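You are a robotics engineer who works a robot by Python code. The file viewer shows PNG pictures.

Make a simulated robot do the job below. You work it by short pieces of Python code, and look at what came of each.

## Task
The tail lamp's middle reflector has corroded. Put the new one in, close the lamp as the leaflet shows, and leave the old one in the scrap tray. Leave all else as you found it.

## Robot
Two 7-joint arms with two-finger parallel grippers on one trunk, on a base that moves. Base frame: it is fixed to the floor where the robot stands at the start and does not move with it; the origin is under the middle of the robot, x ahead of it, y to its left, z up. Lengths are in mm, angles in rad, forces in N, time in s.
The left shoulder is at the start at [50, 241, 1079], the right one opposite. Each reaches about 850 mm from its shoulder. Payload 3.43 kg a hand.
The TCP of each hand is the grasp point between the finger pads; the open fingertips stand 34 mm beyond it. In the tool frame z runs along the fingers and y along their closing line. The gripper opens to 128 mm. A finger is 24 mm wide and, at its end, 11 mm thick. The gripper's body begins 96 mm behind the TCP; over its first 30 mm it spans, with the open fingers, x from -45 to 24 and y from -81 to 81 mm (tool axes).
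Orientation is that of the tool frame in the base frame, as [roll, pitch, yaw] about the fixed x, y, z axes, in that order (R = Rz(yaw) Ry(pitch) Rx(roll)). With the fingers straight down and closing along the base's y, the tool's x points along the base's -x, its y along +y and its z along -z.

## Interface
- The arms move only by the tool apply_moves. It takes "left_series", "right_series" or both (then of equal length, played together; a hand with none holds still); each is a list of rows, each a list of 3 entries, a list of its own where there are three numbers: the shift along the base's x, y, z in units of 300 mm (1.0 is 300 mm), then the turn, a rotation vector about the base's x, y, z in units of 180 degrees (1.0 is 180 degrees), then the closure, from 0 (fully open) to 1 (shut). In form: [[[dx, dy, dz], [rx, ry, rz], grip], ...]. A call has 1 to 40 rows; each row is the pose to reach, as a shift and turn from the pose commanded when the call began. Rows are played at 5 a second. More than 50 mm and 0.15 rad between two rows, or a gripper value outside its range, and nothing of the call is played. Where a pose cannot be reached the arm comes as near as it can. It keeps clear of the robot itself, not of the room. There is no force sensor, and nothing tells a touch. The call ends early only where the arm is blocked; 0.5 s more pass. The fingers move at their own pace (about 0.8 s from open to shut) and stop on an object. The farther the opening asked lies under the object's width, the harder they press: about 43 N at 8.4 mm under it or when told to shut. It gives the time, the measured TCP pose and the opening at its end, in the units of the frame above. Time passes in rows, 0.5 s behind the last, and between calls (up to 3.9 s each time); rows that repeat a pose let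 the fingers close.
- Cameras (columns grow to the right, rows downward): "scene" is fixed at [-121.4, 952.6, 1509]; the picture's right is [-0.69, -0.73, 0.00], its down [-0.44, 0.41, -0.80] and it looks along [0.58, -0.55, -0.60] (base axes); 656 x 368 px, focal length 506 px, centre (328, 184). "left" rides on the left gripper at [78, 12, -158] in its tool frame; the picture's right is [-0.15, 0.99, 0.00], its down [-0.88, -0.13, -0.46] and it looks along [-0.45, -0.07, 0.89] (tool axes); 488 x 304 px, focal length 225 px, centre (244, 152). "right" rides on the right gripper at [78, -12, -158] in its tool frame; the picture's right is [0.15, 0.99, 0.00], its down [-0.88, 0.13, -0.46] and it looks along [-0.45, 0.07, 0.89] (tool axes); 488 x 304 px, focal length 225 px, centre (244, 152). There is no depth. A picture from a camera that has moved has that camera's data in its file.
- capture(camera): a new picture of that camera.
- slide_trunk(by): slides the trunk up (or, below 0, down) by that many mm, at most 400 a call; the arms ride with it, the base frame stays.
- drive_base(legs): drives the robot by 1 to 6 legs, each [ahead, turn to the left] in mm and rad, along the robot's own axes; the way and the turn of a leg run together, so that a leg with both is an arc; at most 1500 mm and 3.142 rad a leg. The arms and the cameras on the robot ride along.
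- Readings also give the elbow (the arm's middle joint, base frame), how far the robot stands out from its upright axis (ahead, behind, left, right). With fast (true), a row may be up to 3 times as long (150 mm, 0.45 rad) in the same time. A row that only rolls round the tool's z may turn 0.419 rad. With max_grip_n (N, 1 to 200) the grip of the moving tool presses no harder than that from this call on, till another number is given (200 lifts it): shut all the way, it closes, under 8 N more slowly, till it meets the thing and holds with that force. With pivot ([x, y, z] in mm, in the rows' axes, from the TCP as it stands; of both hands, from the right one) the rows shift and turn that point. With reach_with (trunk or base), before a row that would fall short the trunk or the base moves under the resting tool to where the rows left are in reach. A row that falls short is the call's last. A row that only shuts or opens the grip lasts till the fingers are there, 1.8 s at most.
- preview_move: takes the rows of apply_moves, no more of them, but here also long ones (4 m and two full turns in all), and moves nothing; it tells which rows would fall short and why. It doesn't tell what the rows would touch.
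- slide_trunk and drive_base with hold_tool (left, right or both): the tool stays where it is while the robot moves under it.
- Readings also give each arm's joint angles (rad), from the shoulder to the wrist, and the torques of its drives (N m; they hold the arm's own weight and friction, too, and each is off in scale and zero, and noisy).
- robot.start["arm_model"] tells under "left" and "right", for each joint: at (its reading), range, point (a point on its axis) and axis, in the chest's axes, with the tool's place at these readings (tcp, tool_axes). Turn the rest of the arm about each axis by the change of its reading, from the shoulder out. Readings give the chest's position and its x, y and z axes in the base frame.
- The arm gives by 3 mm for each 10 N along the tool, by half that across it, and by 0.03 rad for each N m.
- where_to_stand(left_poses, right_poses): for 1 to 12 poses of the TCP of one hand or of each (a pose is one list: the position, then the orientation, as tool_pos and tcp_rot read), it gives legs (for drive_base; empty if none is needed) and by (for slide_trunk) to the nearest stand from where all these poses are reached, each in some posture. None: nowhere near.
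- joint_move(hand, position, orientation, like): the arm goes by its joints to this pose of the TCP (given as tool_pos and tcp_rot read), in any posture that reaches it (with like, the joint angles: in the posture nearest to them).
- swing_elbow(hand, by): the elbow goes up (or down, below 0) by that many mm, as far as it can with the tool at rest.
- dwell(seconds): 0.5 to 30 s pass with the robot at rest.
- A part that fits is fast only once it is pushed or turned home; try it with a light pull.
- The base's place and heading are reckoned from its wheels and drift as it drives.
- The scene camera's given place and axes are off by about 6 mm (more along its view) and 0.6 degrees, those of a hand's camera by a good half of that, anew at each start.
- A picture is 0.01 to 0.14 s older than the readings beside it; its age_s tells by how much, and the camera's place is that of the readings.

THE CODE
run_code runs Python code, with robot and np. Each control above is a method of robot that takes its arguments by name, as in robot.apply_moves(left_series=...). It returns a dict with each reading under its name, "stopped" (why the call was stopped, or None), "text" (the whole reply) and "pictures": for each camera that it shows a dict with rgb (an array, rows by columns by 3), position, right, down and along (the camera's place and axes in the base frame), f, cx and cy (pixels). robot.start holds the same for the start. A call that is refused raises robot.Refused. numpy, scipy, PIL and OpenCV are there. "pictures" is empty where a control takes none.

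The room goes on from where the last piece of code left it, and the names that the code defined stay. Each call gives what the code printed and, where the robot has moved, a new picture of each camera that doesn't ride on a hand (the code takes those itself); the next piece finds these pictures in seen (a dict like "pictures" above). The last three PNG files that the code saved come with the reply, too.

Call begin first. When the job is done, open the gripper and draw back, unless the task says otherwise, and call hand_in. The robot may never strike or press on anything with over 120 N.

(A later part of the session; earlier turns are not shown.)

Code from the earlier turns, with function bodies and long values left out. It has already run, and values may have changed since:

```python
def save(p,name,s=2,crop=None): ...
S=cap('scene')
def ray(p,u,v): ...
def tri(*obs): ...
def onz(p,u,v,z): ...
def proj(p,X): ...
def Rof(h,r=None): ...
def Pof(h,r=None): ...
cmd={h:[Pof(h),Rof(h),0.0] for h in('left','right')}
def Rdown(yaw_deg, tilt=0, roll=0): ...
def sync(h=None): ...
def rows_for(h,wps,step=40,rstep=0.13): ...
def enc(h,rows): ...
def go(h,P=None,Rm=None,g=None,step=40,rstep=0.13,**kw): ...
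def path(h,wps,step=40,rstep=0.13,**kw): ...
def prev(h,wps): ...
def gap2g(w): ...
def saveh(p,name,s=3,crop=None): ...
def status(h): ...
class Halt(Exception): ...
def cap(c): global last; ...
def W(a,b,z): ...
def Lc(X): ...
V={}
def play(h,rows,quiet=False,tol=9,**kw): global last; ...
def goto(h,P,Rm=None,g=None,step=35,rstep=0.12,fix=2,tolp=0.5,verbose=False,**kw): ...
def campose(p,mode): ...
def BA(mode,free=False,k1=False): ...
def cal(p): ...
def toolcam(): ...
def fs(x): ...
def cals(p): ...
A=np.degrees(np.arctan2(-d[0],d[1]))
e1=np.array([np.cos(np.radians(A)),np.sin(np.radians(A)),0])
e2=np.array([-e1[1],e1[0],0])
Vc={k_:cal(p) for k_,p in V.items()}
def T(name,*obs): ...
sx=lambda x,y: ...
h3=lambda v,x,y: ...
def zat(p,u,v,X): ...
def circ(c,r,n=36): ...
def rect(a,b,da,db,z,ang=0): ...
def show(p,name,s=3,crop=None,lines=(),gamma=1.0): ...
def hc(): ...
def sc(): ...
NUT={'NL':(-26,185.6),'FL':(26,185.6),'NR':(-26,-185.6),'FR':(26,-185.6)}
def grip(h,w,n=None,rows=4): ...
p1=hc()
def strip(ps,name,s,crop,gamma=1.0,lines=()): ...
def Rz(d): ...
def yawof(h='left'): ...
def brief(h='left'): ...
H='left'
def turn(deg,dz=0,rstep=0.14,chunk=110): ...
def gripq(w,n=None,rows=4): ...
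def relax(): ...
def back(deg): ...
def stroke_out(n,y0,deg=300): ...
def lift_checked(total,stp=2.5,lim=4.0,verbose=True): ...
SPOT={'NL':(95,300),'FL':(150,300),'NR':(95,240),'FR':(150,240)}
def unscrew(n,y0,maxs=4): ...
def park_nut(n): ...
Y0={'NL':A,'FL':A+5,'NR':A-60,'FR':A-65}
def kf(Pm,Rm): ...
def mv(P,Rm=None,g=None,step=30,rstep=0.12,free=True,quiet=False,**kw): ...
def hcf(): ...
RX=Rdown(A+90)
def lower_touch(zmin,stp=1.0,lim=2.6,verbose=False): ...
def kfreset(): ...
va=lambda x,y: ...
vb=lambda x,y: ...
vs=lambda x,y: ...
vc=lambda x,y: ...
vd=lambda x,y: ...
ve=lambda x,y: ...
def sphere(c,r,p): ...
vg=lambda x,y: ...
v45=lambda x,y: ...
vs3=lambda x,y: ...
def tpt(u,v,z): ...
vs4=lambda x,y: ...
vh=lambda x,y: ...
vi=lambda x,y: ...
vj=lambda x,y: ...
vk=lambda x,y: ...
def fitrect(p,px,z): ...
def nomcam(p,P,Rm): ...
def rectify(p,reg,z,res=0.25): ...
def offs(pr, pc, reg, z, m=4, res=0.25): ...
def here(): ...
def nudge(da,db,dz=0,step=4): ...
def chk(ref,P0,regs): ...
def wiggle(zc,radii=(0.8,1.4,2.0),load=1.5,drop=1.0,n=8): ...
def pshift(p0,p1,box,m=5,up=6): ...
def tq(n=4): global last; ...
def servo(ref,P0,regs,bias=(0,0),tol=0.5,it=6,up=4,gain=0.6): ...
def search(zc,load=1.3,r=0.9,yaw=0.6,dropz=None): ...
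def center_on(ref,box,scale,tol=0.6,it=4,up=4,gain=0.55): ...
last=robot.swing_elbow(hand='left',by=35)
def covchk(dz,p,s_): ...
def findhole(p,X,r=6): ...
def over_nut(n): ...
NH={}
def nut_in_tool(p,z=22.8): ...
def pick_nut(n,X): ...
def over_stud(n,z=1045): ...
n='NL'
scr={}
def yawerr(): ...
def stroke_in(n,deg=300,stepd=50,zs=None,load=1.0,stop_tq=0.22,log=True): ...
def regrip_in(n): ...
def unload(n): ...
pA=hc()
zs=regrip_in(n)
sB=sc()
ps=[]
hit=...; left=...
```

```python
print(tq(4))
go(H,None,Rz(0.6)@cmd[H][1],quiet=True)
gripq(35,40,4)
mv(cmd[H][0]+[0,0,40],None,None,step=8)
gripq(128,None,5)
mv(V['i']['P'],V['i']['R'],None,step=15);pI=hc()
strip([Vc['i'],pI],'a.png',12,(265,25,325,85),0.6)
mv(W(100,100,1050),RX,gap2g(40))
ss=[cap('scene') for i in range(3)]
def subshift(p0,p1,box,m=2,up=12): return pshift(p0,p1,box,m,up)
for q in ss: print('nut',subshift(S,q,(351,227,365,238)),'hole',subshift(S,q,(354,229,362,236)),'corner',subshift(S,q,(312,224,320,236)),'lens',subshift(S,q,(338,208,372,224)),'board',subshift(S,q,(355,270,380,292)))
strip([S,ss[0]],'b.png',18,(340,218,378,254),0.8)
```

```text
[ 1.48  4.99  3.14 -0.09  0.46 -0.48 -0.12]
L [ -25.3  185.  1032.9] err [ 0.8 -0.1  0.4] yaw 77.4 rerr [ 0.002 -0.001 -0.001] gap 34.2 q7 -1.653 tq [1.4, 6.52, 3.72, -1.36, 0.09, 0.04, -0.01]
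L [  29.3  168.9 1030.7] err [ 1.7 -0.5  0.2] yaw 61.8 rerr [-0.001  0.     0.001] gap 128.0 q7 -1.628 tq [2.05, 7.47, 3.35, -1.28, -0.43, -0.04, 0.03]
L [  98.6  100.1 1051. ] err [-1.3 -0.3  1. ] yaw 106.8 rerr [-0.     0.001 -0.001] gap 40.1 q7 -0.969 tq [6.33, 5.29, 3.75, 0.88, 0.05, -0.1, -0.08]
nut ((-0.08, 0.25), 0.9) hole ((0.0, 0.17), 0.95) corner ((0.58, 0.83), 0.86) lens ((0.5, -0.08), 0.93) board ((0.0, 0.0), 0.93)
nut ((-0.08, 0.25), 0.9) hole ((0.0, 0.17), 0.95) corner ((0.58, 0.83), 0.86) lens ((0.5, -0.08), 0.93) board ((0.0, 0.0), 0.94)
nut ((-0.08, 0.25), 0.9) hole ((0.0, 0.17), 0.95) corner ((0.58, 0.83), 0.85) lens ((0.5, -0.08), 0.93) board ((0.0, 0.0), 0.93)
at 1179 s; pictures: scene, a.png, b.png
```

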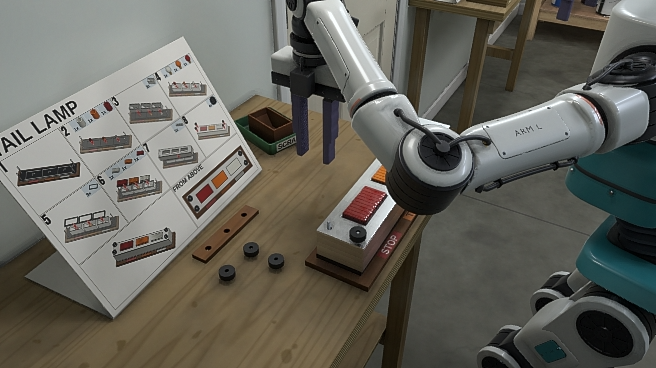

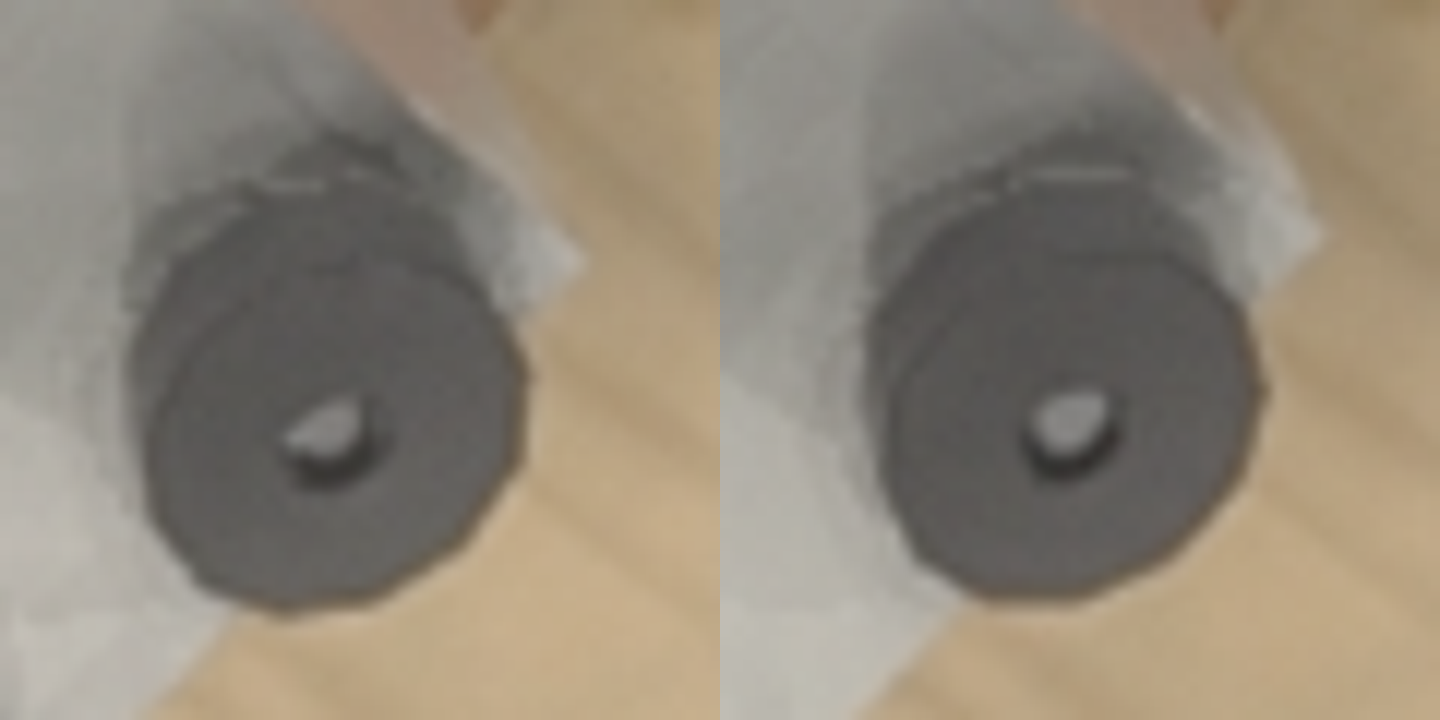

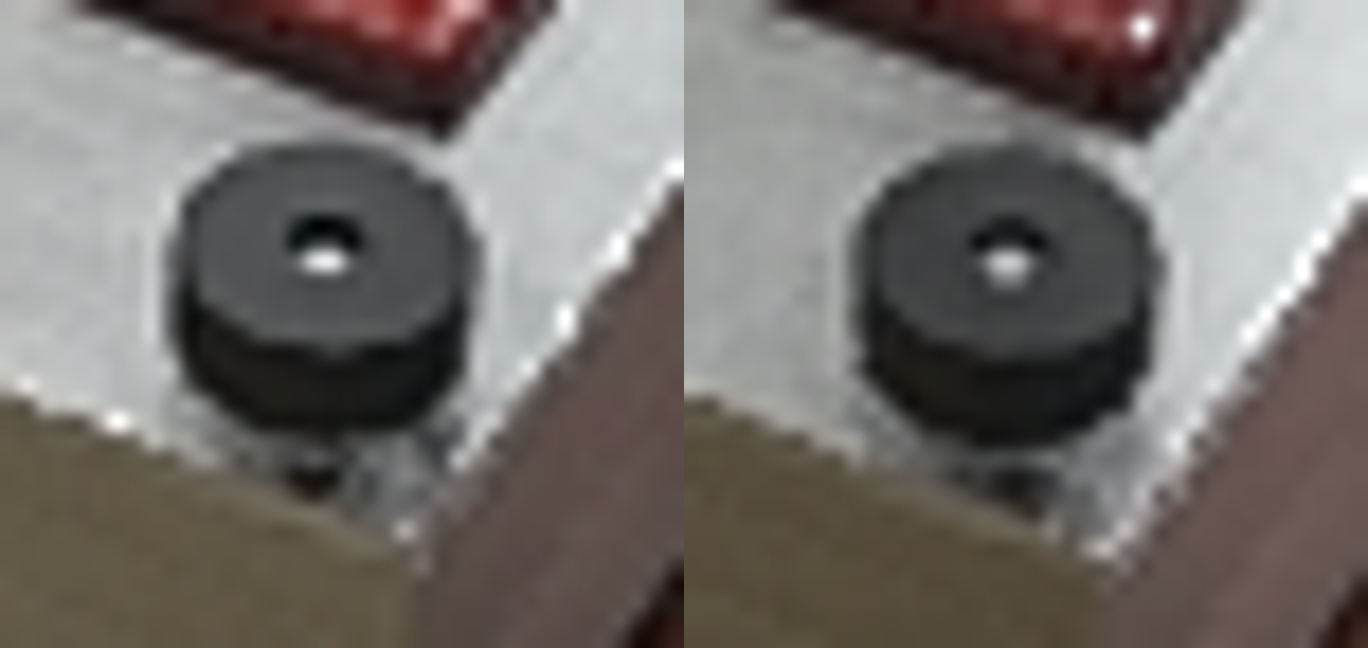

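```python
n='NL'
mv(W(*NUT[n],1030),Rdown(Y0[n]+10),gap2g(35))
mv(W(*NUT[n],992.8),Rdown(Y0[n]+10),None,step=6)
gripq(0,25,6);zs=cmd[H][0][2]
for i in range(9):
    go(H,np.array([*cmd[H][0][:2],zs+(i+1)*30/360]),Rz(30)@cmd[H][1],rstep=0.12,quiet=True);scr[n]-=30
    print(scr[n],Pof(H)[2],round(yawerr(),3),last[H+'_joint torques'][6])
gripq(35,40,4)
mv(cmd[H][0]+[0,0,45],None,None,step=8)
turn(-190,0,0.3)
mv(W(100,100,1050),RX,gap2g(40))
def scmp():
    q=cap('scene')
    print('NL',subshift(S,q,(351,227,365,238)),'FL',subshift(S,q,(321,215,336,227)),'corner',subshift(S,q,(312,224,320,236)),'bottom',subshift(S,q,(318,252,358,276)),'red',subshift(S,q,(350,195,378,215)),'board',subshift(S,q,(355,270,380,292)));return q
q=scmp()
strip([S,q],'b.png',8,(300,180,400,290),0.8)
```

```text
L [ -27.   185.7 1032.2] err [-1.  -0.2  2.2] yaw 27.0 rerr [-0.002 -0.004  0.002] gap 34.9 q7 -2.534 tq [1.32, 6.61, 3.46, -1.6, 0.0, 0.0, -0.04]
L [-24.5 187.3 992. ] err [ 0.9  2.1 -0.8] yaw 27.0 rerr [ 0.001 -0.005  0.002] gap 34.9 q7 -2.545 tq [1.02, 6.04, 3.24, -1.58, -0.07, -0.09, 0.04]
1710 992.8 -0.0 -0.05
1680 992.1 0.005 0.1
1650 992.7 0.004 0.11
1620 992.8 -0.004 0.07
1590 993.7 0.003 0.04
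1560 993.8 -0.002 0.07
1530 992.4 -0.002 0.05
1500 992.5 -0.004 0.04
1470 993.8 0.0 0.04
L [ -23.7  184.7 1040.3] err [ 2.3 -0.7  1.9] yaw -63.2 rerr [-0.004 -0.001 -0.001] gap 35.2 q7 2.154 tq [1.37, 9.47, 3.58, -1.87, -0.01, 0.04, -0.09]
L [ 100.7  100.3 1050.1] err [0.6 0.5 0.1] yaw 106.8 rerr [-0.002 -0.    -0.002] gap 40.4 q7 -0.972 tq [6.56, 4.57, 3.51, 0.45, -0.03, -0.02, -0.1]
NL ((-0.08, 0.08), 0.96) FL ((2.0, 2.0), 0.07) corner ((-0.83, 0.0), 0.87) bottom ((-0.25, 0.0), 0.99) red ((-2.0, 2.0), 0.88) board ((-0.17, 0.08), 0.94)
at 1206 s; pictures: scene, b.png
```

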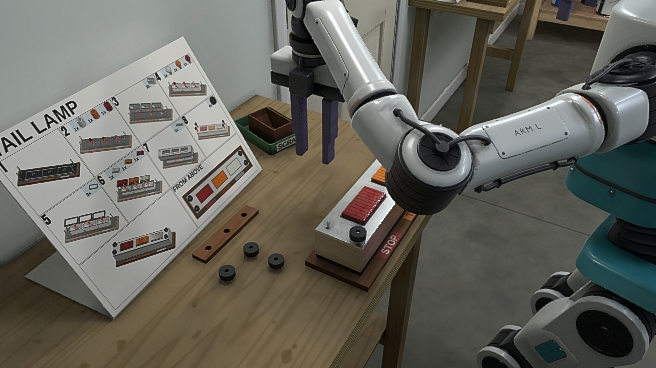

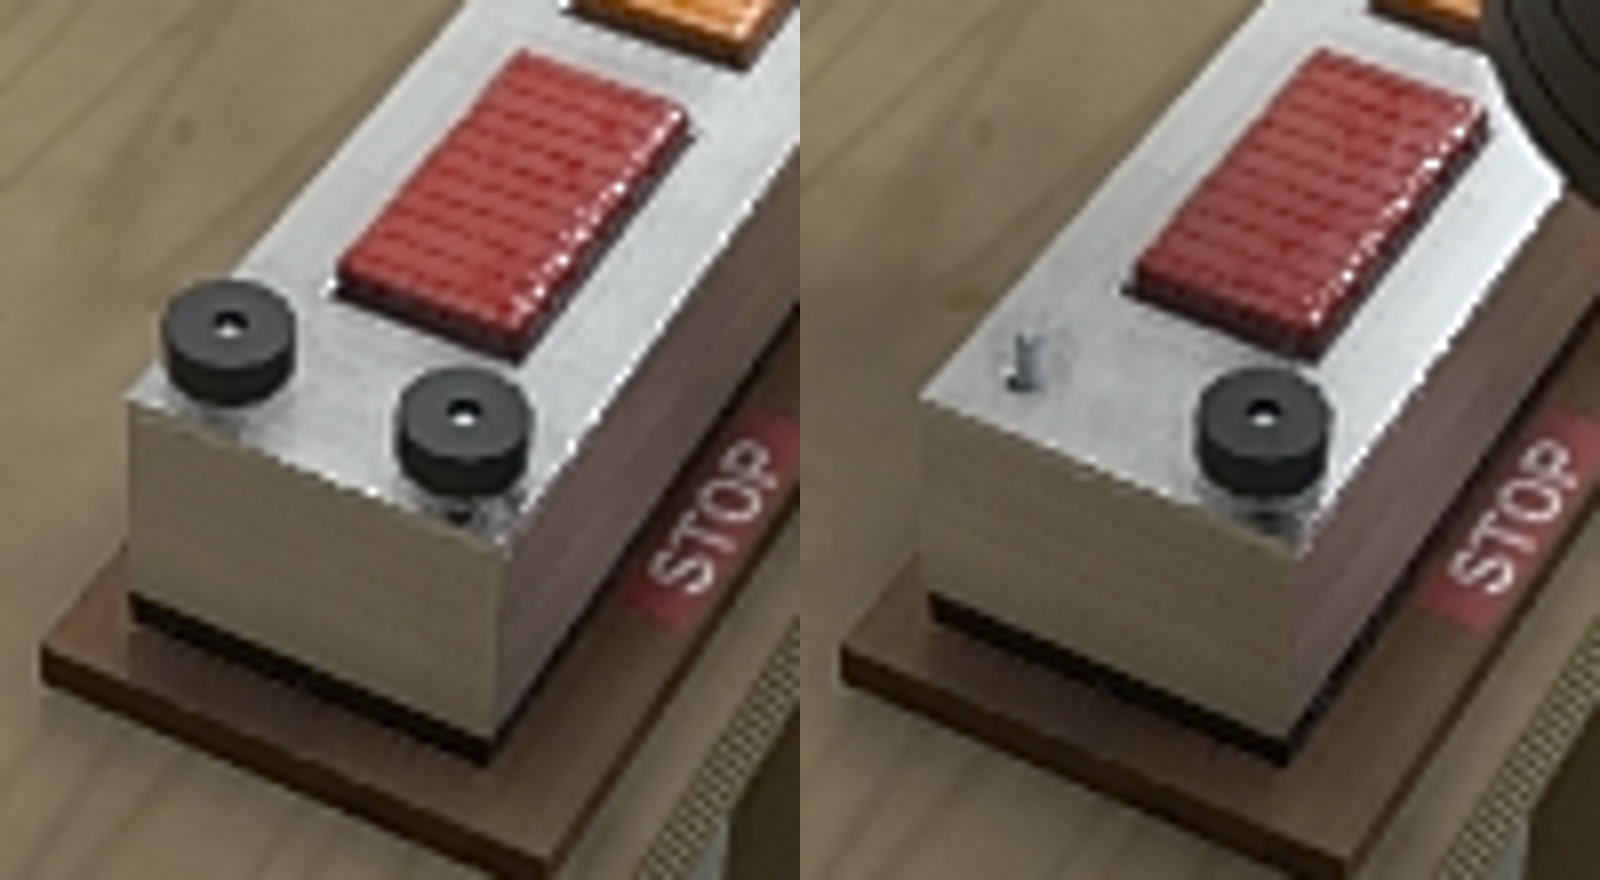

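```python
print(scr,SPOT,NUT)
brief()
```

```text
{'NL': 1470} {'NL': (95, 300), 'FL': (150, 300), 'NR': (95, 240), 'FR': (150, 240)} {'NL': (-26, 185.6), 'FL': (26, 185.6), 'NR': (-26, -185.6), 'FR': (26, -185.6)}
L [ 100.7  100.3 1050.1] err [0.4 0.4 0.1] yaw 106.8 rerr [-0.002 -0.    -0.001] gap 40.4 q7 -0.972 tq [6.56, 4.57, 3.51, 0.45, -0.03, -0.02, -0.1]
at 1206 s; pictures: none, as the robot has not moved
```

```python
X=over_nut('FL')
```

```text
L [149.8 301.4 945.8] err [-0.5  1.3  0.8] yaw 106.8 rerr [-0.001 -0.002 -0.002] gap 40.4 q7 -1.707 tq [6.1, 9.85, 2.71, 1.55, 0.1, -0.07, -0.06]
FL found [148.7 298.8 896.5] -22.9
at 1210 s; pictures: scene, a.png
```

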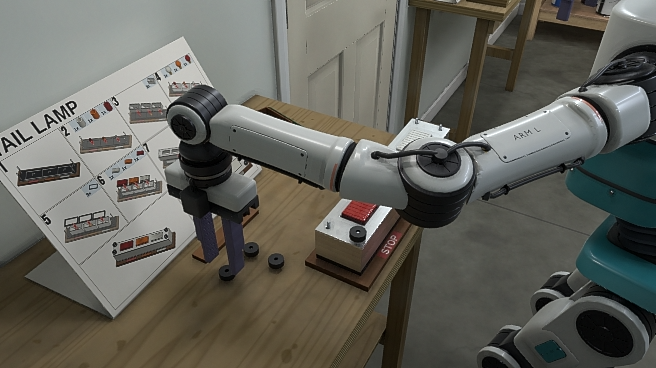

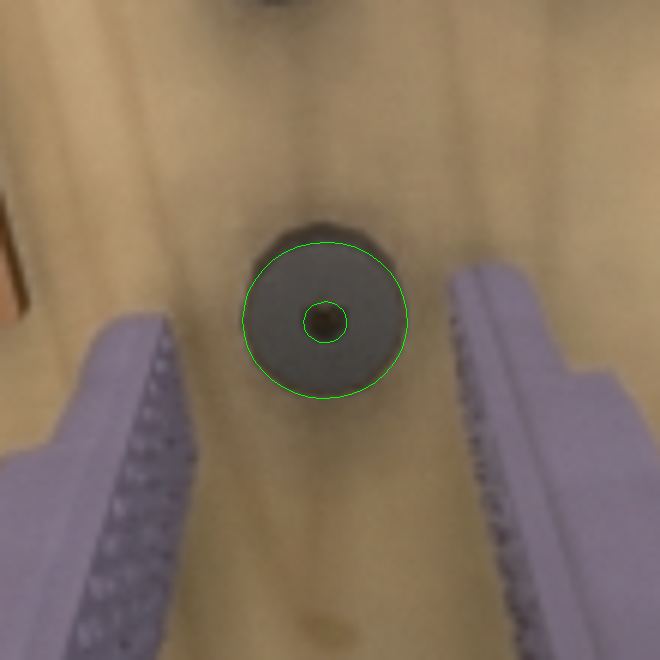

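```python
n='FL'
p=pick_nut(n,X)
q=over_stud(n)
print(NH)
show(p,'a.png',5,(180,90,310,210),[],gamma=0.8)
show(q,'b.png',4,(160,60,330,220),[circ(W(*NUT[n],968),3),circ(W(*NUT[n],953.5),3.5)],gamma=0.8)
```

```text
L [149.5 299.4 918.1] err [ 0.6  0.3 -1.2] yaw 106.8 rerr [-0.001 -0.002 -0.002] gap 40.4 q7 -1.7 tq [6.26, 10.2, 2.76, 1.34, 0.08, -0.06, -0.06]
open [ 1.2   0.28 22.8 ]
L [149.4 299.3 918.1] err [ 0.5  0.1 -0.9] yaw 106.8 rerr [-0.001 -0.002 -0.001] gap 24.3 q7 -1.7 tq [6.02, 10.73, 2.59, 1.41, 0.02, -0.04, 0.01]
held [ 1.05  0.26 22.8 ] (np.float64(243.25), np.float64(134.91666666666666), np.float32(-17.217983))
L [  25.8  185.1 1045.5] err [-0.1 -0.6  0.5] yaw -38.2 rerr [ 0.002 -0.002 -0.001] gap 24.3 q7 2.606 tq [3.11, 8.99, 3.54, -0.7, -0.03, -0.02, -0.07]
{'NL': array([ 0.14,  0.12, 22.8 ]), 'FL': array([ 1.05,  0.26, 22.8 ])}
at 1224 s; pictures: scene, a.png, b.png
```

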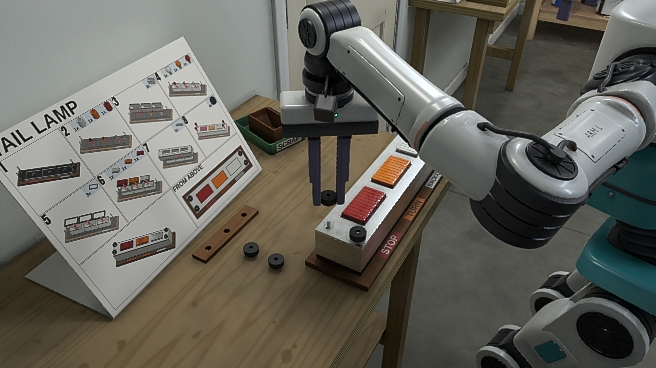

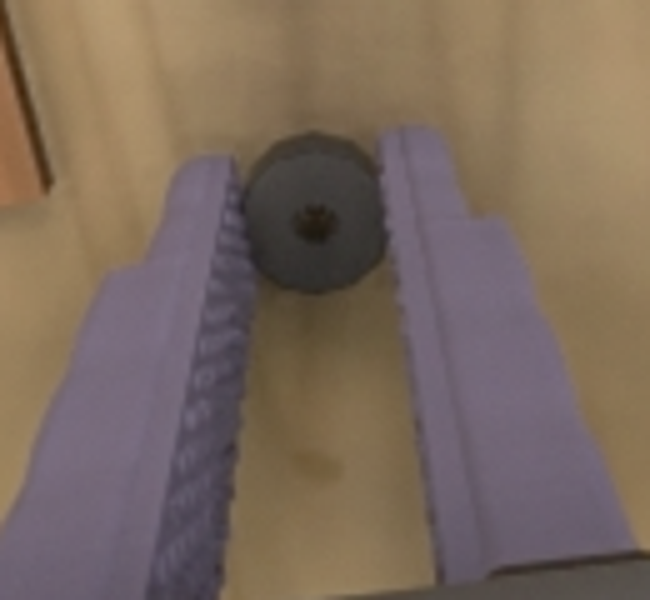

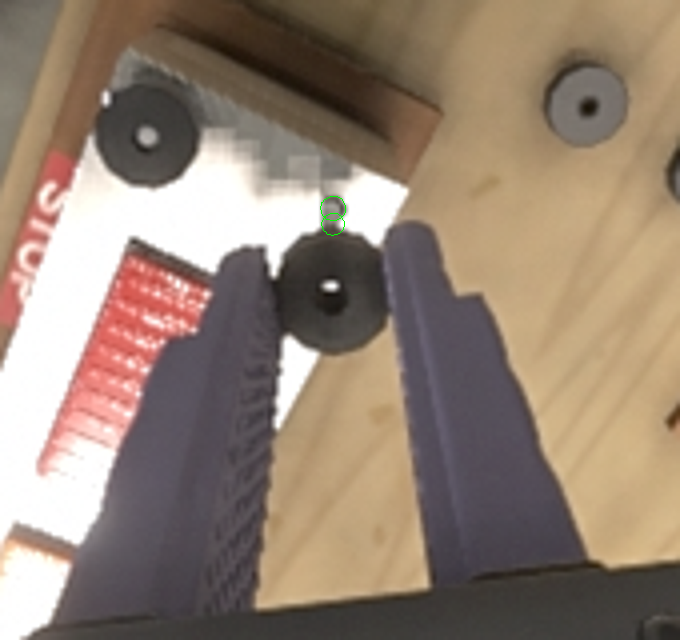

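```python
off=-cmd[H][1]@np.array([0.5,0,0])
mv(W(*NUT[n],1011)+off,None,None,step=6)
lower_touch(993,stp=1.2,lim=2.4,verbose=True)
```

```text
L [  25.   184.9 1009.7] err [-1.2 -0.7 -1.3] yaw -38.2 rerr [ 0.002 -0.001 -0.001] gap 24.3 q7 2.602 tq [3.08, 10.41, 3.76, -0.57, 0.0, -0.05, -0.1]
L [  27.   185.7 1007.8] err [ 0.8  0.9 -1.7] yaw -38.2 rerr [ 0.001 -0.001 -0.001] gap 24.3 q7 2.599 tq [2.81, 9.22, 3.94, -0.94, -0.04, 0.02, -0.02]
L [  27.   184.  1007.7] err [ 1.3 -0.7 -0.6] yaw -38.2 rerr [ 0.001 -0.001 -0.001] gap 24.3 q7 2.602 tq [2.69, 9.32, 3.79, -0.79, -0.07, -0.01, 0.02]
L [  26.9  184.  1007.6] err [ 1.2 -0.8  0.5] yaw -38.2 rerr [ 0.001 -0.001 -0.001] gap 24.3 q7 2.602 tq [3.13, 10.36, 3.65, -0.65, 0.01, -0.02, -0.02]
L [  26.2  184.9 1005.6] err [ 0.2 -0.1 -0.3] yaw -38.2 rerr [ 0.001 -0.001 -0.001] gap 24.3 q7 2.601 tq [2.6, 9.03, 3.56, -1.19, -0.07, 0.02, 0.0]
L [  26.6  185.5 1005.4] err [0.5 0.6 0.7] yaw -38.2 rerr [ 0.    -0.003 -0.001] gap 24.3 q7 2.597 tq [3.01, 10.58, 3.45, -0.95, 0.02, -0.07, -0.09]
L [  26.5  184.5 1003.2] err [ 0.7 -0.4 -0.3] yaw -38.2 rerr [ 0.001 -0.001 -0.001] gap 24.3 q7 2.601 tq [2.68, 9.37, 3.71, -0.61, -0.09, -0.05, 0.0]
L [  26.   185.  1001.7] err [-0.  -0.1 -0.6] yaw -38.2 rerr [ 0.001 -0.001 -0.001] gap 24.3 q7 2.601 tq [2.8, 10.34, 3.59, -0.69, 0.01, -0.07, -0.03]
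L [  25.6  184.4 1000.6] err [-0.2 -0.8 -0.5] yaw -38.2 rerr [ 0.    -0.003 -0.001] gap 24.3 q7 2.597 tq [2.88, 10.54, 3.6, -0.57, 0.04, -0.09, -0.04]
L [  25.6  184.4 1000.6] err [-0.2 -0.8  0.7] yaw -38.2 rerr [ 0.001 -0.001 -0.001] gap 24.3 q7 2.597 tq [2.83, 10.4, 3.93, -0.75, -0.03, 0.01, -0.01]
L [  25.   184.8 1000.7] err [-0.9 -0.6  2. ] yaw -38.2 rerr [ 0.003 -0.002 -0.001] gap 24.3 q7 2.601 tq [2.74, 9.93, 4.03, -0.79, -0.07, 0.04, -0.01]
L [ 24.9 184.  998.1] err [-0.7 -1.3  0.6] yaw -38.2 rerr [-0.     0.    -0.001] gap 24.2 q7 2.599 tq [3.1, 9.3, 4.04, -0.8, 0.05, -0.18, -0.04]
L [ 24.9 184.  998.1] err [-0.7 -1.4  1.8] yaw -38.2 rerr [ 0.003  0.    -0.001] gap 24.2 q7 2.601 tq [2.35, 7.48, 3.46, -0.48, 0.22, -0.43, 0.01]
L [ 24.9 184.  998.1] err [-0.7 -1.3  3. ] yaw -38.2 rerr [-0.     0.    -0.001] gap 24.2 q7 2.597 tq [2.34, 8.59, 3.0, -0.51, -0.24, -0.43, -0.04]
touch at 998.1 cmd 995.1
at 1232 s; pictures: scene
```

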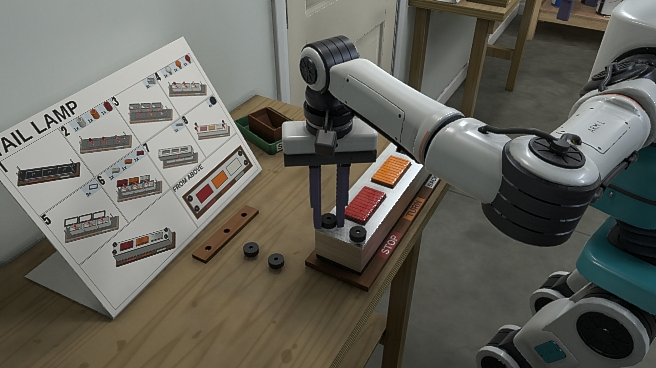

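```python
go(H,np.array([*cmd[H][0][:2],996.3]),quiet=True);brief()
scr[n]=0
print(stroke_in(n,300,50,997.4))
z0=cmd[H][0][2]
for dz in [1.5,2.8,3.8]:
    go(H,np.array([*cmd[H][0][:2],z0+dz]),quiet=True);brief()
unload(n);brief()
```

```text
L [ 24.9 184.  998.1] err [-0.7 -1.3  1.8] yaw -38.2 rerr [ 0.001  0.002 -0.001] gap 24.2 q7 2.601 tq [2.76, 8.69, 3.37, 0.1, 0.16, -0.43, 0.03]
   FL 50 z 997.9 yawerr 0.001 t7 -0.14 gap 24.2
   FL 100 z 998.0 yawerr 0.002 t7 -0.09 gap 24.2
   FL 150 z 997.8 yawerr 0.003 t7 -0.1 gap 24.2
   FL 200 z 997.8 yawerr 0.001 t7 -0.11 gap 24.2
   FL 250 z 997.7 yawerr 0.005 t7 -0.08 gap 24.2
   FL 300 z 996.4 yawerr 0.002 t7 -0.08 gap 24.2
(300, False)
L [ 25.4 186.2 996.4] err [-0.9  0.9 -0.7] yaw 22.0 rerr [-0.002  0.     0.002] gap 24.2 q7 -2.635 tq [3.09, 8.11, 3.83, -0.62, 0.08, -0.03, 0.03]
L [ 25.4 186.2 996.4] err [-0.9  0.9 -2. ] yaw 22.0 rerr [-0.002  0.     0.002] gap 24.2 q7 -2.634 tq [4.24, 10.23, 5.08, -0.61, 0.01, 0.02, 0.02]
L [ 25.4 186.2 996.4] err [-0.9  0.9 -3. ] yaw 22.0 rerr [-0.002  0.     0.002] gap 24.2 q7 -2.634 tq [4.77, 10.51, 5.7, -1.43, -0.06, 0.01, 0.02]
L [ 25.4 186.2 996.4] err [-0.9  0.9 -0.1] yaw 22.2 rerr [ 0.    -0.001  0.005] gap 24.2 q7 -2.634 tq [3.13, 9.02, 4.19, -1.36, -0.2, 0.0, -0.06]
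at 1245 s; pictures: scene
```

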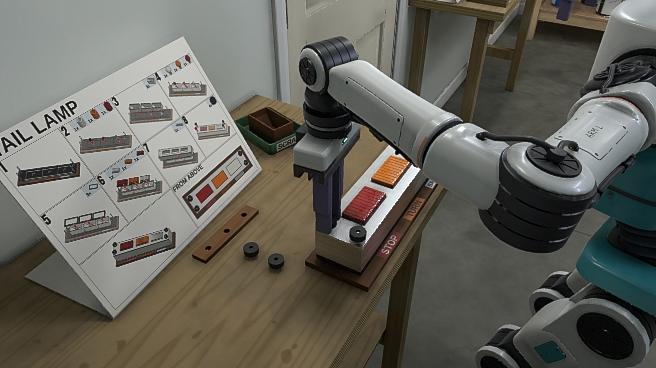

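```python
for k in range(3):
    zs=regrip_in(n);brief()
    r=stroke_in(n,300,100,zs,load=0.5);unload(n)
    if r[1]: break
zs=regrip_in(n);brief()
r=stroke_in(n,240,40,zs,load=0.5);unload(n);print(r,scr)
```

```text
L [ 25.9 184.9 996.8] err [ 0.1 -0.7  0.4] yaw -38.2 rerr [-0.003 -0.002 -0.001] gap 25.7 q7 2.59 tq [3.2, 11.86, 4.36, -1.66, -0.52, -0.3, -0.02]
   FL 400 z 996.6 yawerr 0.005 t7 -0.09 gap 25.8
   FL 500 z 995.4 yawerr 0.002 t7 -0.07 gap 25.8
   FL 600 z 996.4 yawerr -0.001 t7 -0.07 gap 25.8
L [ 24.9 185.2 994.8] err [-1.1 -0.5 -0.7] yaw -38.2 rerr [-0.002  0.001 -0.001] gap 26.0 q7 2.585 tq [3.57, 12.88, 4.21, -1.74, -0.53, -0.4, 0.0]
   FL 700 z 994.6 yawerr 0.001 t7 -0.13 gap 26.0
   FL 800 z 994.3 yawerr 0.004 t7 -0.06 gap 26.0
   FL 900 z 994.8 yawerr 0.0 t7 -0.04 gap 26.0
L [ 25.1 185.7 995.8] err [-0.8 -0.3  1. ] yaw -37.8 rerr [-0.004  0.001  0.004] gap 24.0 q7 2.583 tq [3.01, 13.02, 3.77, -1.14, -0.1, -0.1, -0.07]
   FL 1000 z 995.9 yawerr 0.0 t7 -0.08 gap 24.0
   FL 1100 z 995.4 yawerr -0.003 t7 -0.12 gap 24.0
   FL 1200 z 995.9 yawerr 0.001 t7 -0.08 gap 24.0
L [ 25.  184.5 994.6] err [-0.6 -1.3  0.5] yaw -37.9 rerr [0.001 0.002 0.003] gap 25.7 q7 2.59 tq [3.08, 12.84, 4.03, -1.93, -0.49, -0.31, -0.04]
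   FL 1240 z 994.5 yawerr -0.001 t7 -0.1 gap 25.7
   FL 1280 z 994.4 yawerr 0.002 t7 -0.12 gap 25.7
   FL 1320 z 994.3 yawerr -0.004 t7 -0.05 gap 25.7
   FL 1360 z 994.7 yawerr -0.004 t7 -0.11 gap 25.7
   FL 1400 z 994.6 yawerr 0.003 t7 -0.11 gap 25.7
   FL 1440 z 994.5 yawerr 0.004 t7 -0.12 gap 25.7
(240, False) {'NL': 1470, 'FL': 1440}
at 1323 s; pictures: scene
```

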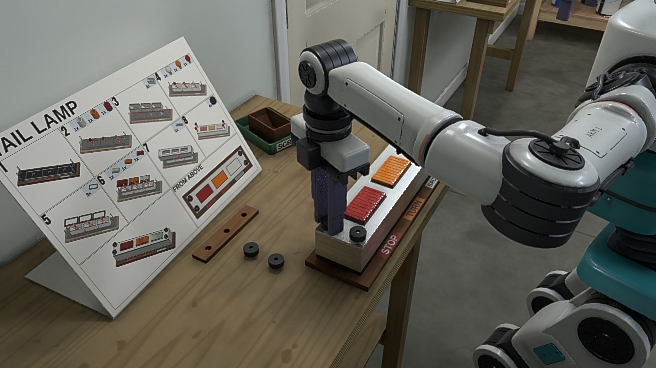

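```python
gripq(35,40,4)
mv(cmd[H][0]+[0,0,48],None,None,step=12)
turn(A+90-(Y0[n]+60),0,0.25)
gripq(40,40,3)
n='FR'
X=over_nut(n)
q=scmp()
strip([S,q],'b.png',8,(300,190,400,280))
```

```text
L [  24.4  186.2 1040.8] err [-1.6  0.2 -0.5] yaw 82.3 rerr [-0.002 -0.001  0.007] gap 34.7 q7 -1.585 tq [3.0, 10.5, 3.52, -1.41, -0.06, -0.1, -0.09]
L [151.  239.8 945.5] err [1.1 0.1 0.5] yaw 107.2 rerr [-0.001 -0.001  0.005] gap 39.7 q7 -1.497 tq [6.24, 10.87, 3.14, 1.71, 0.06, -0.09, -0.02]
FR found [145.7 236.8 896.5] -26.3
NL ((0.0, 0.0), 0.98) FL ((0.0, 0.08), 0.98) corner ((-0.83, 0.0), 0.98) bottom ((-0.25, 0.0), 0.99) red ((-2.0, 2.0), 0.53) board ((-0.08, 0.0), 0.98)
at 1330 s; pictures: scene, a.png, b.png
```

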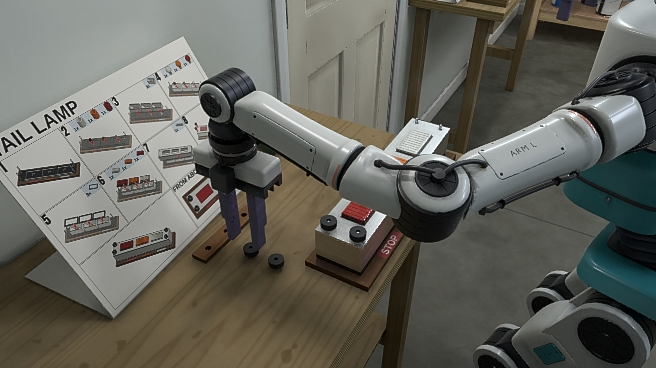

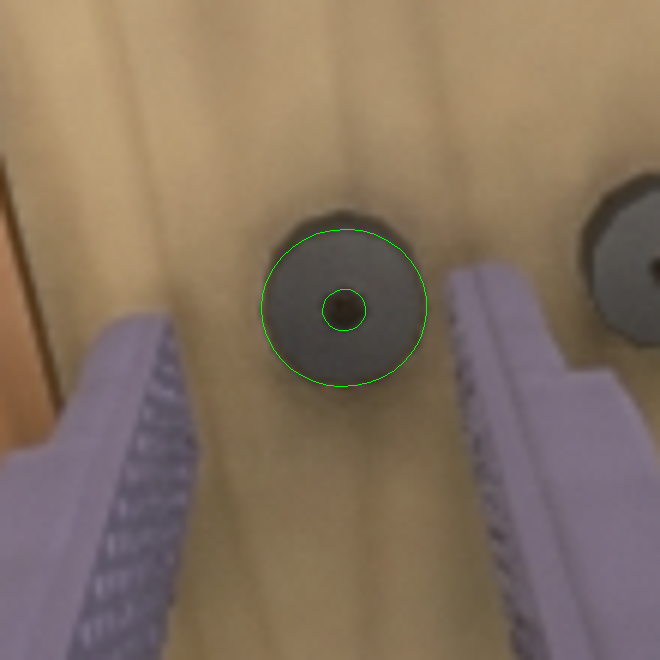

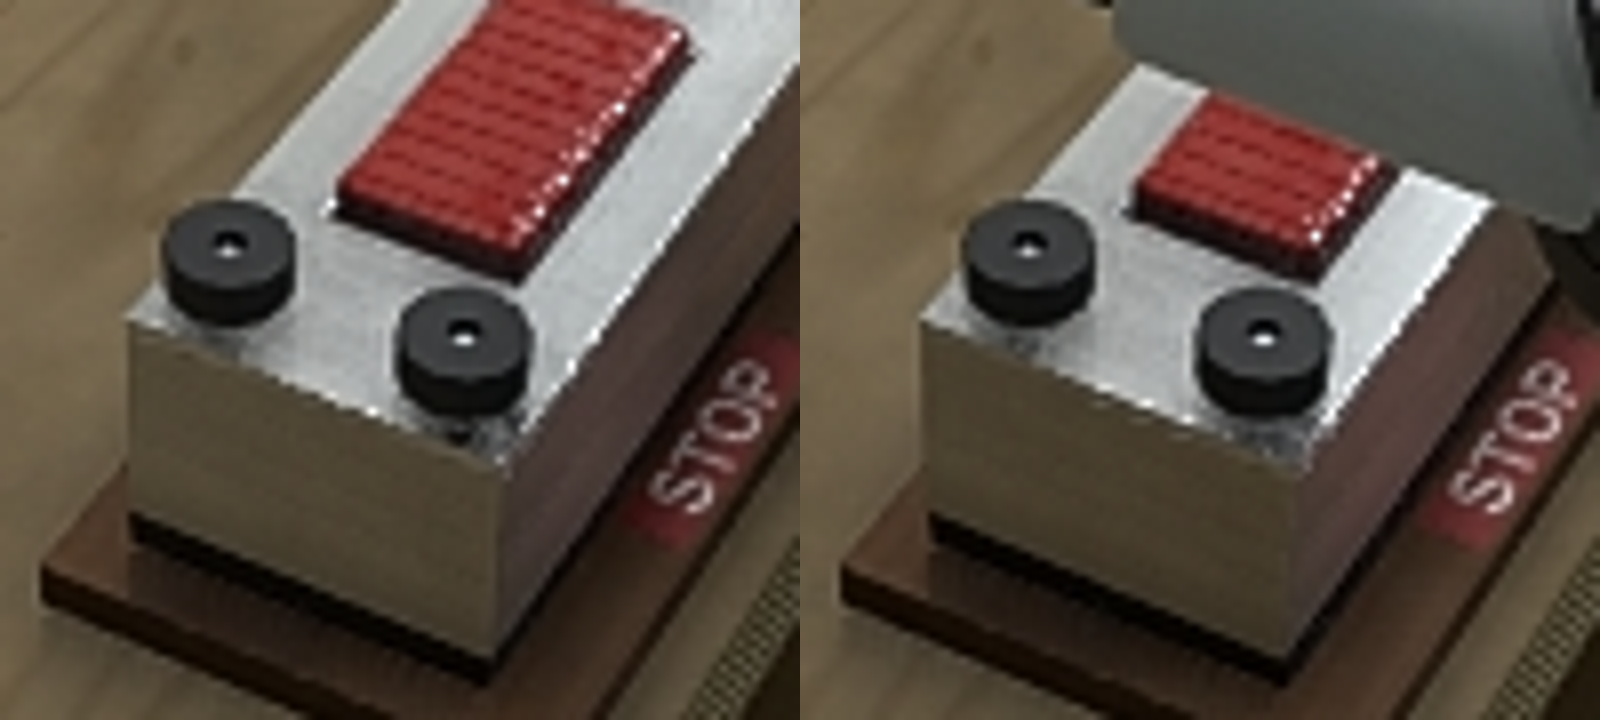

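```python
gripq(36,40,3)
p=pick_nut(n,X)
mv(W(60,0,1045),RX,None)
print(last['left_elbow'] if 'left_elbow' in last else [k for k in last])
show(p,'a.png',5,(180,90,310,210),[],gamma=0.8)
status(H)
```

```text
L [146.2 235.3 920.2] err [ 1.  -1.8  0.9] yaw 107.2 rerr [-0.001 -0.001  0.005] gap 35.5 q7 -1.466 tq [6.18, 12.07, 3.26, 1.58, 0.09, -0.05, -0.06]
open [-0.31 -0.96 22.8 ]
open [2.31e+00 2.00e-02 2.28e+01]
open [ 1.43 -0.26 22.8 ]
L [146.5 238.1 919.9] err [-0.8  1.7  0.4] yaw 106.9 rerr [-0.001 -0.001  0.001] gap 25.9 q7 -1.478 tq [6.31, 11.56, 3.38, 1.35, 0.01, -0.05, -0.03]
held [ 1.35  0.3  22.8 ] (np.float64(243.25), np.float64(134.58333333333334), np.float32(-14.663851))
L [5.9300e+01 5.0000e-01 1.0451e+03] err [-0.8  0.3  0.1] yaw 106.9 rerr [-0.001 -0.001  0.001] gap 25.9 q7 -0.593 tq [6.77, 1.85, 3.74, -0.05, 0.03, -0.03, -0.02]
[174.9, 526.3, 1168.3]
left pos [ 404.5  364.4 1045.1] err [-0.6  0.2  0.1] rerr [-0.001 -0.001  0.001] gap 25.9 q [1.496, 1.21, -1.114, 1.881, -1.475, 1.946, -0.593] elb [174.9, 526.3, 1168.3] t 1343.7
at 1344 s; pictures: scene, a.png
```

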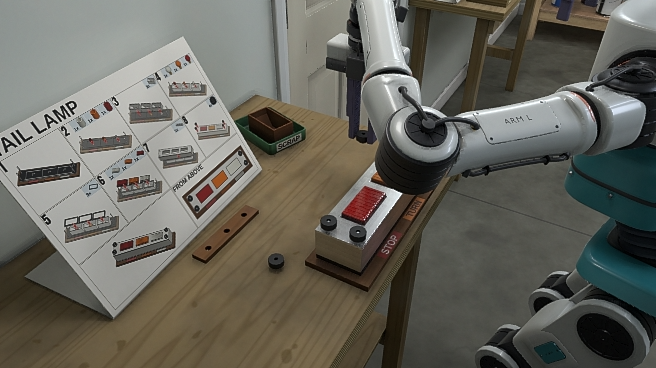

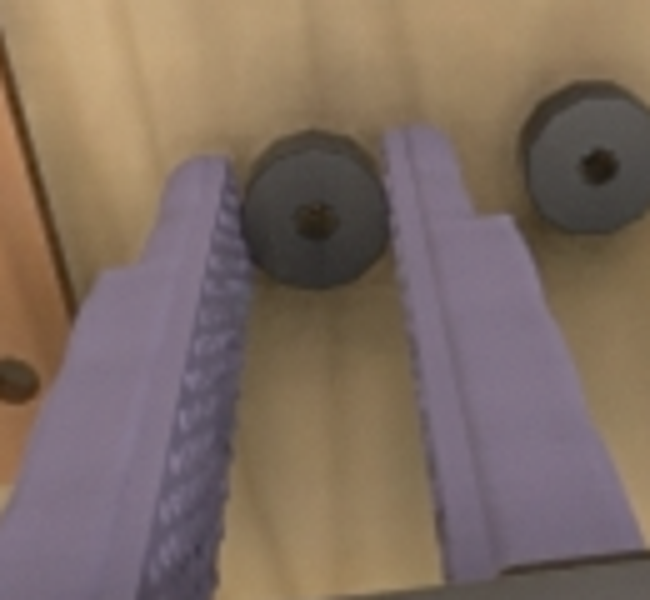

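```python
mv(W(*NUT[n],1045),RX,None)
status(H)
print(robot.start['arm_model']['left'].keys() if isinstance(robot.start['arm_model']['left'],dict) else '')
print([j['range'] for j in robot.start['arm_model']['left']['joints']] if 'joints' in robot.start['arm_model']['left'] else robot.start['arm_model']['left'])
```

```text
L [  26.  -187.1 1046.9] err [ 0.5 -1.5  1.9] yaw 106.9 rerr [ 0.001 -0.     0.001] gap 25.9 q7 -0.127 tq [9.22, -0.3, 3.81, -1.34, 0.02, 0.04, -0.04]
left pos [ 427.1  175.2 1046.9] err [ 0.3 -1.   1.4] rerr [ 0.001 -0.     0.001] gap 25.9 q [1.738, 0.735, -1.426, 1.855, -1.377, 1.782, -0.127] elb [291.6, 432.3, 1215.7] t 1345.7
dict_keys(['at', 'range', 'point', 'axis', 'slides', 'tcp', 'tool_axes'])
{'at': [0.06248, 2.23263, 0.5517, 1.8956, -0.71803, 1.81881, -2.52898], 'range': [[-1.15192, 2.96706], [-0.40143, 2.56563], [-2.56563, 2.56563], [0.03491, 2.51327], [-2.86234, 2.86234], [-2.00713, 2.00713], [-3.00197, 3.00197]], 'point': [[50.0, 176.8, 0.0], [50.0, 241.2, 0.0], [46.4, 314.5, 57.0], [54.6, 479.2, 199.5], [135.3, 438.7, 237.7], [297.1, 325.1, 287.8], [297.1, 325.0, 232.8]], 'axis': [[0.0, -1.0, 0.0], [0.998, 0.0, 0.0625], [0.0384, -0.7888, -0.6134], [0.565, 0.5234, -0.6378], [-0.7934, 0.557, -0.2457], [0.5746, 0.8184, -0.0001], [-0.0001, 0.0002, 1.0]], 'slides': [False, False, False, False, False, False, False], 'tcp': [297.1, 325.0, 51.8], 'tool_axes': [[-1.0, -0.0004, -0.0001], [-0.0004, 1.0, -0.0002], [0.0001, -0.0002, -1.0]]}
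at 1346 s; pictures: scene
```

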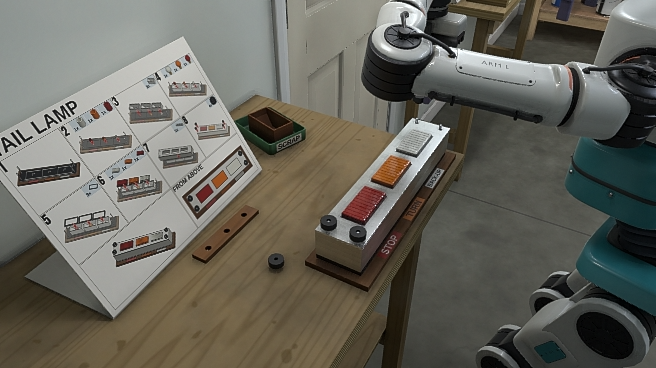

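```python
q=over_stud(n)
show(q,'b.png',4,(160,60,330,220),[circ(W(*NUT[n],968),3),circ(W(*NUT['NR'],968),3)],gamma=1.0)
```

```text
L [  26.3 -184.4 1045. ] err [-0.   1.2  0. ] yaw -98.5 rerr [ 0.002  0.003 -0.007] gap 25.9 q7 2.543 tq [8.57, -0.26, 3.58, -1.46, -0.06, -0.06, -0.04]
at 1350 s; pictures: scene, b.png
```

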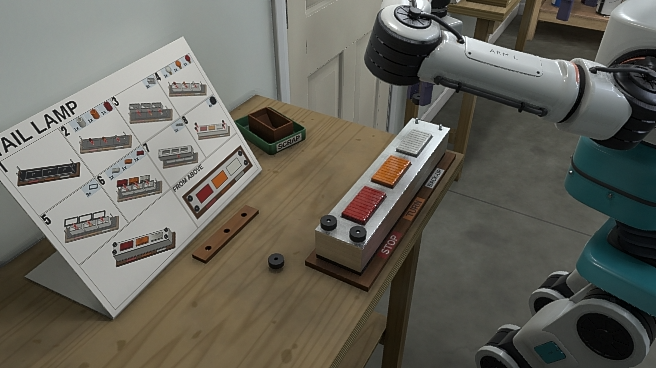

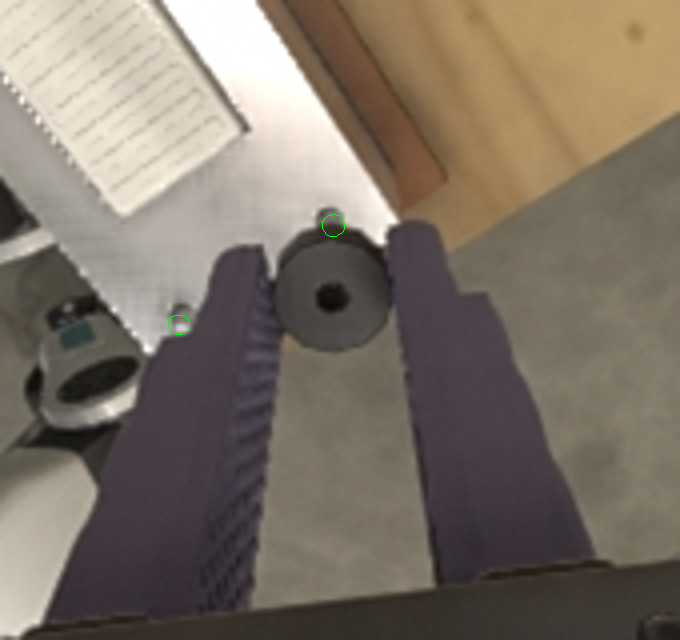

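```python
off=-cmd[H][1]@np.array([0.7,0,0])
mv(W(*NUT[n],1012)+off,None,None,step=6)
lower_touch(993,stp=1.2,lim=2.4,verbose=True)
```

```text
L [  25.8 -185.  1012.7] err [-0.2  1.2  0.7] yaw -98.5 rerr [ 0.001  0.004 -0.006] gap 25.9 q7 2.553 tq [9.03, -0.16, 3.6, -0.96, -0.06, -0.07, -0.04]
L [  25.9 -185.8 1011.1] err [0.1 0.2 0.2] yaw -98.5 rerr [ 0.001  0.002 -0.005] gap 25.9 q7 2.553 tq [8.63, -0.43, 3.52, -0.98, -0.06, -0.04, -0.01]
L [  25.5 -186.2 1009.5] err [-0.2 -0.3 -0.2] yaw -98.6 rerr [-0.001  0.001 -0.006] gap 25.9 q7 2.553 tq [8.6, -0.51, 3.4, -1.14, -0.05, -0.1, -0.02]
L [  27.8 -186.5 1008.7] err [2.1 0.1 0.2] yaw -98.6 rerr [-0.001  0.001 -0.006] gap 25.9 q7 2.55 tq [8.47, -0.36, 3.51, -1.37, 0.02, -0.04, -0.06]
L [  27.1 -186.  1008.5] err [1.3 0.4 1.2] yaw -98.6 rerr [-0.001  0.001 -0.006] gap 25.9 q7 2.552 tq [8.86, -0.31, 3.43, -0.96, 0.02, -0.03, -0.02]
L [  26.8 -186.1 1008.5] err [1.  0.2 2.4] yaw -98.5 rerr [ 0.    -0.002 -0.005] gap 25.9 q7 2.555 tq [7.33, -1.98, 2.88, -0.59, 0.06, -0.24, 0.0]
L [  26.6 -186.2 1008.4] err [0.9 0.1 3.5] yaw -98.5 rerr [ 0.    -0.002 -0.004] gap 25.9 q7 2.555 tq [6.48, -2.36, 2.39, -0.3, 0.15, -0.33, 0.04]
touch at 1008.4 cmd 1004.9
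at 1354 s; pictures: scene
```

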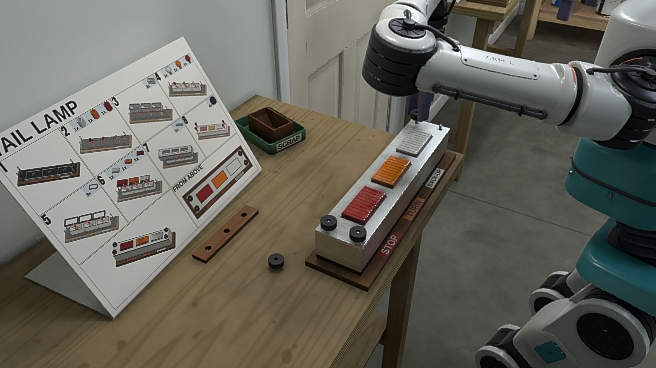

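```python
go(H,np.array([*cmd[H][0][:2],1010.5]),quiet=True);brief()
q=here()
print(nut_in_tool(q))
print(Lc(cmd[H][0]),Lc(Pof(H)))
show(q,'b.png',8,(190,80,300,180),[circ(W(*NUT[n],968),3),circ(W(*NUT['NR'],968),3)],gamma=0.7)
```

```text
L [  25.7 -186.  1009.6] err [ 0.  -0.  -0.9] yaw -98.6 rerr [ 0.001  0.    -0.006] gap 25.9 q7 2.546 tq [8.95, -0.29, 3.55, -1.55, -0.06, -0.05, 0.0]
(array([ 1.22,  0.14, 22.8 ]), (np.float64(243.08333333333334), np.float64(134.75), np.float32(-57.68166)))
[  25.7 -186.  1010.5] [  25.7 -186.  1009.6]
at 1355 s; pictures: scene, b.png
```

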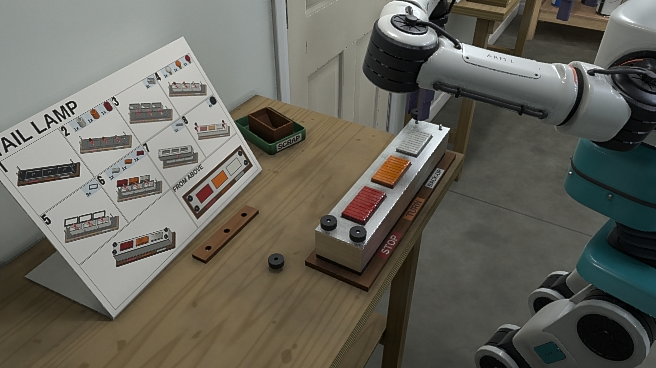

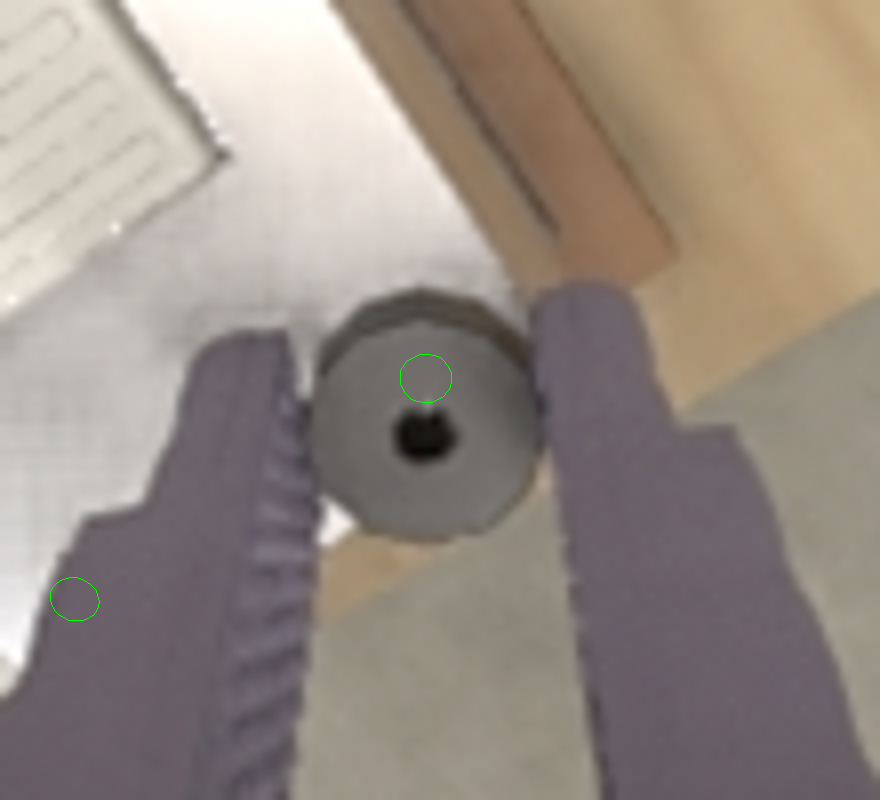

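```python
def seek(zc=1008.3,load=1.2,offs=((0,0),(-0.8,0),(0,0.8),(0.8,0),(0,-0.8),(-1.4,0),(-1,1),(0,1.4),(1,1),(1.4,0),(1,-1),(0,-1.4),(-1,-1))):
    base=cmd[H][0].copy()
    for da,db in offs:
        P=base+da*e1+db*e2
        path(H,[(np.array([P[0],P[1],zc+1.5]),None,None,2)]*2+[(np.array([P[0],P[1],zc-1.0]),None,None,1.3),(np.array([P[0],P[1],zc-2.4]),None,None,1.3),(np.array([P[0],P[1],zc-2.4]),None,None)],quiet=True)
        print(da,db,end=' ');brief()
        if Pof(H)[2]<zc-1.3 and last[H+'_joint torques'][5]>-0.18: return True
    return False
print(seek(offs=((0,0),(-0.8,0),(0,0.8))))
```

```text
0 0 L [  25.2 -185.8 1008.5] err [-0.6 -0.   2.6] yaw -98.6 rerr [ 0.001  0.    -0.006] gap 25.9 q7 2.55 tq [7.99, -0.78, 2.47, -0.92, -0.02, -0.09, -0.06]
-0.8 0 L [  24.4 -186.6 1007.7] err [-0.3 -0.8  1.8] yaw -98.6 rerr [-0.001  0.001 -0.006] gap 25.9 q7 2.553 tq [7.94, 0.13, 2.99, -1.06, -0.04, 0.19, -0.06]
0 0.8 L [  26.1 -185.2 1008.4] err [0.3 0.1 2.5] yaw -98.6 rerr [ 0.001  0.    -0.006] gap 25.9 q7 2.55 tq [7.77, -1.12, 2.91, -1.26, 0.0, -0.16, -0.05]
False
at 1360 s; pictures: scene
```

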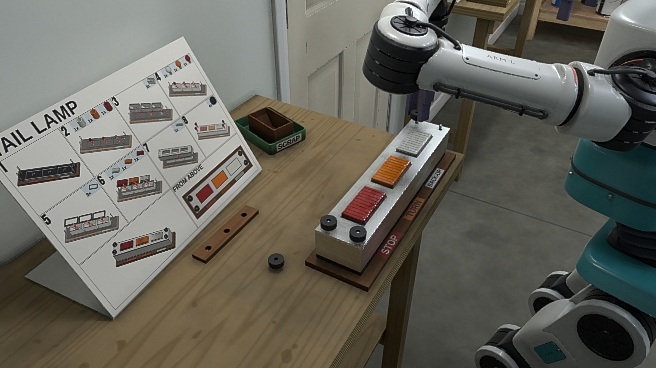

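```python
Rc=cmd[H][1].copy()
mv(W(*NUT[n],1016),None,None,step=4)
ps=[]
for dx in (20,24):
    mv(W(*NUT[n],1016)-dx*Rc[:,0],None,None,step=6)
    q=here();ps.append(q);print(Lc(cmd[H][0]))
show(ps[0],'a.png',12,(215,85,275,145),[circ(W(*NUT[n],968),3),circ(W(*NUT[n],953.5),3)],gamma=1.0)
show(ps[1],'b.png',12,(215,85,275,145),[circ(W(*NUT[n],968),3),circ(W(*NUT[n],953.5),3)],gamma=1.0)
```

```text
L [  27.  -185.1 1016.7] err [0.9 0.7 0.7] yaw -98.6 rerr [ 0.001  0.002 -0.006] gap 25.9 q7 2.543 tq [9.13, -1.82, 3.66, -1.74, -0.01, 0.0, -0.03]
L [  17.3 -204.1 1017.5] err [-0.1 -0.5  1.5] yaw -98.6 rerr [ 0.001  0.002 -0.005] gap 25.9 q7 2.594 tq [9.29, -0.02, 3.74, -1.01, 0.03, 0.03, 0.02]
[  17.5 -203.8 1016.3]
L [  16.1 -206.7 1014.9] err [ 0.1  0.7 -1.1] yaw -98.6 rerr [ 0.    -0.    -0.004] gap 25.9 q7 2.604 tq [8.94, -1.23, 3.78, -1.57, 0.03, -0.03, 0.02]
[  15.9 -207.2 1015.8]
at 1363 s; pictures: scene, a.png, b.png
```

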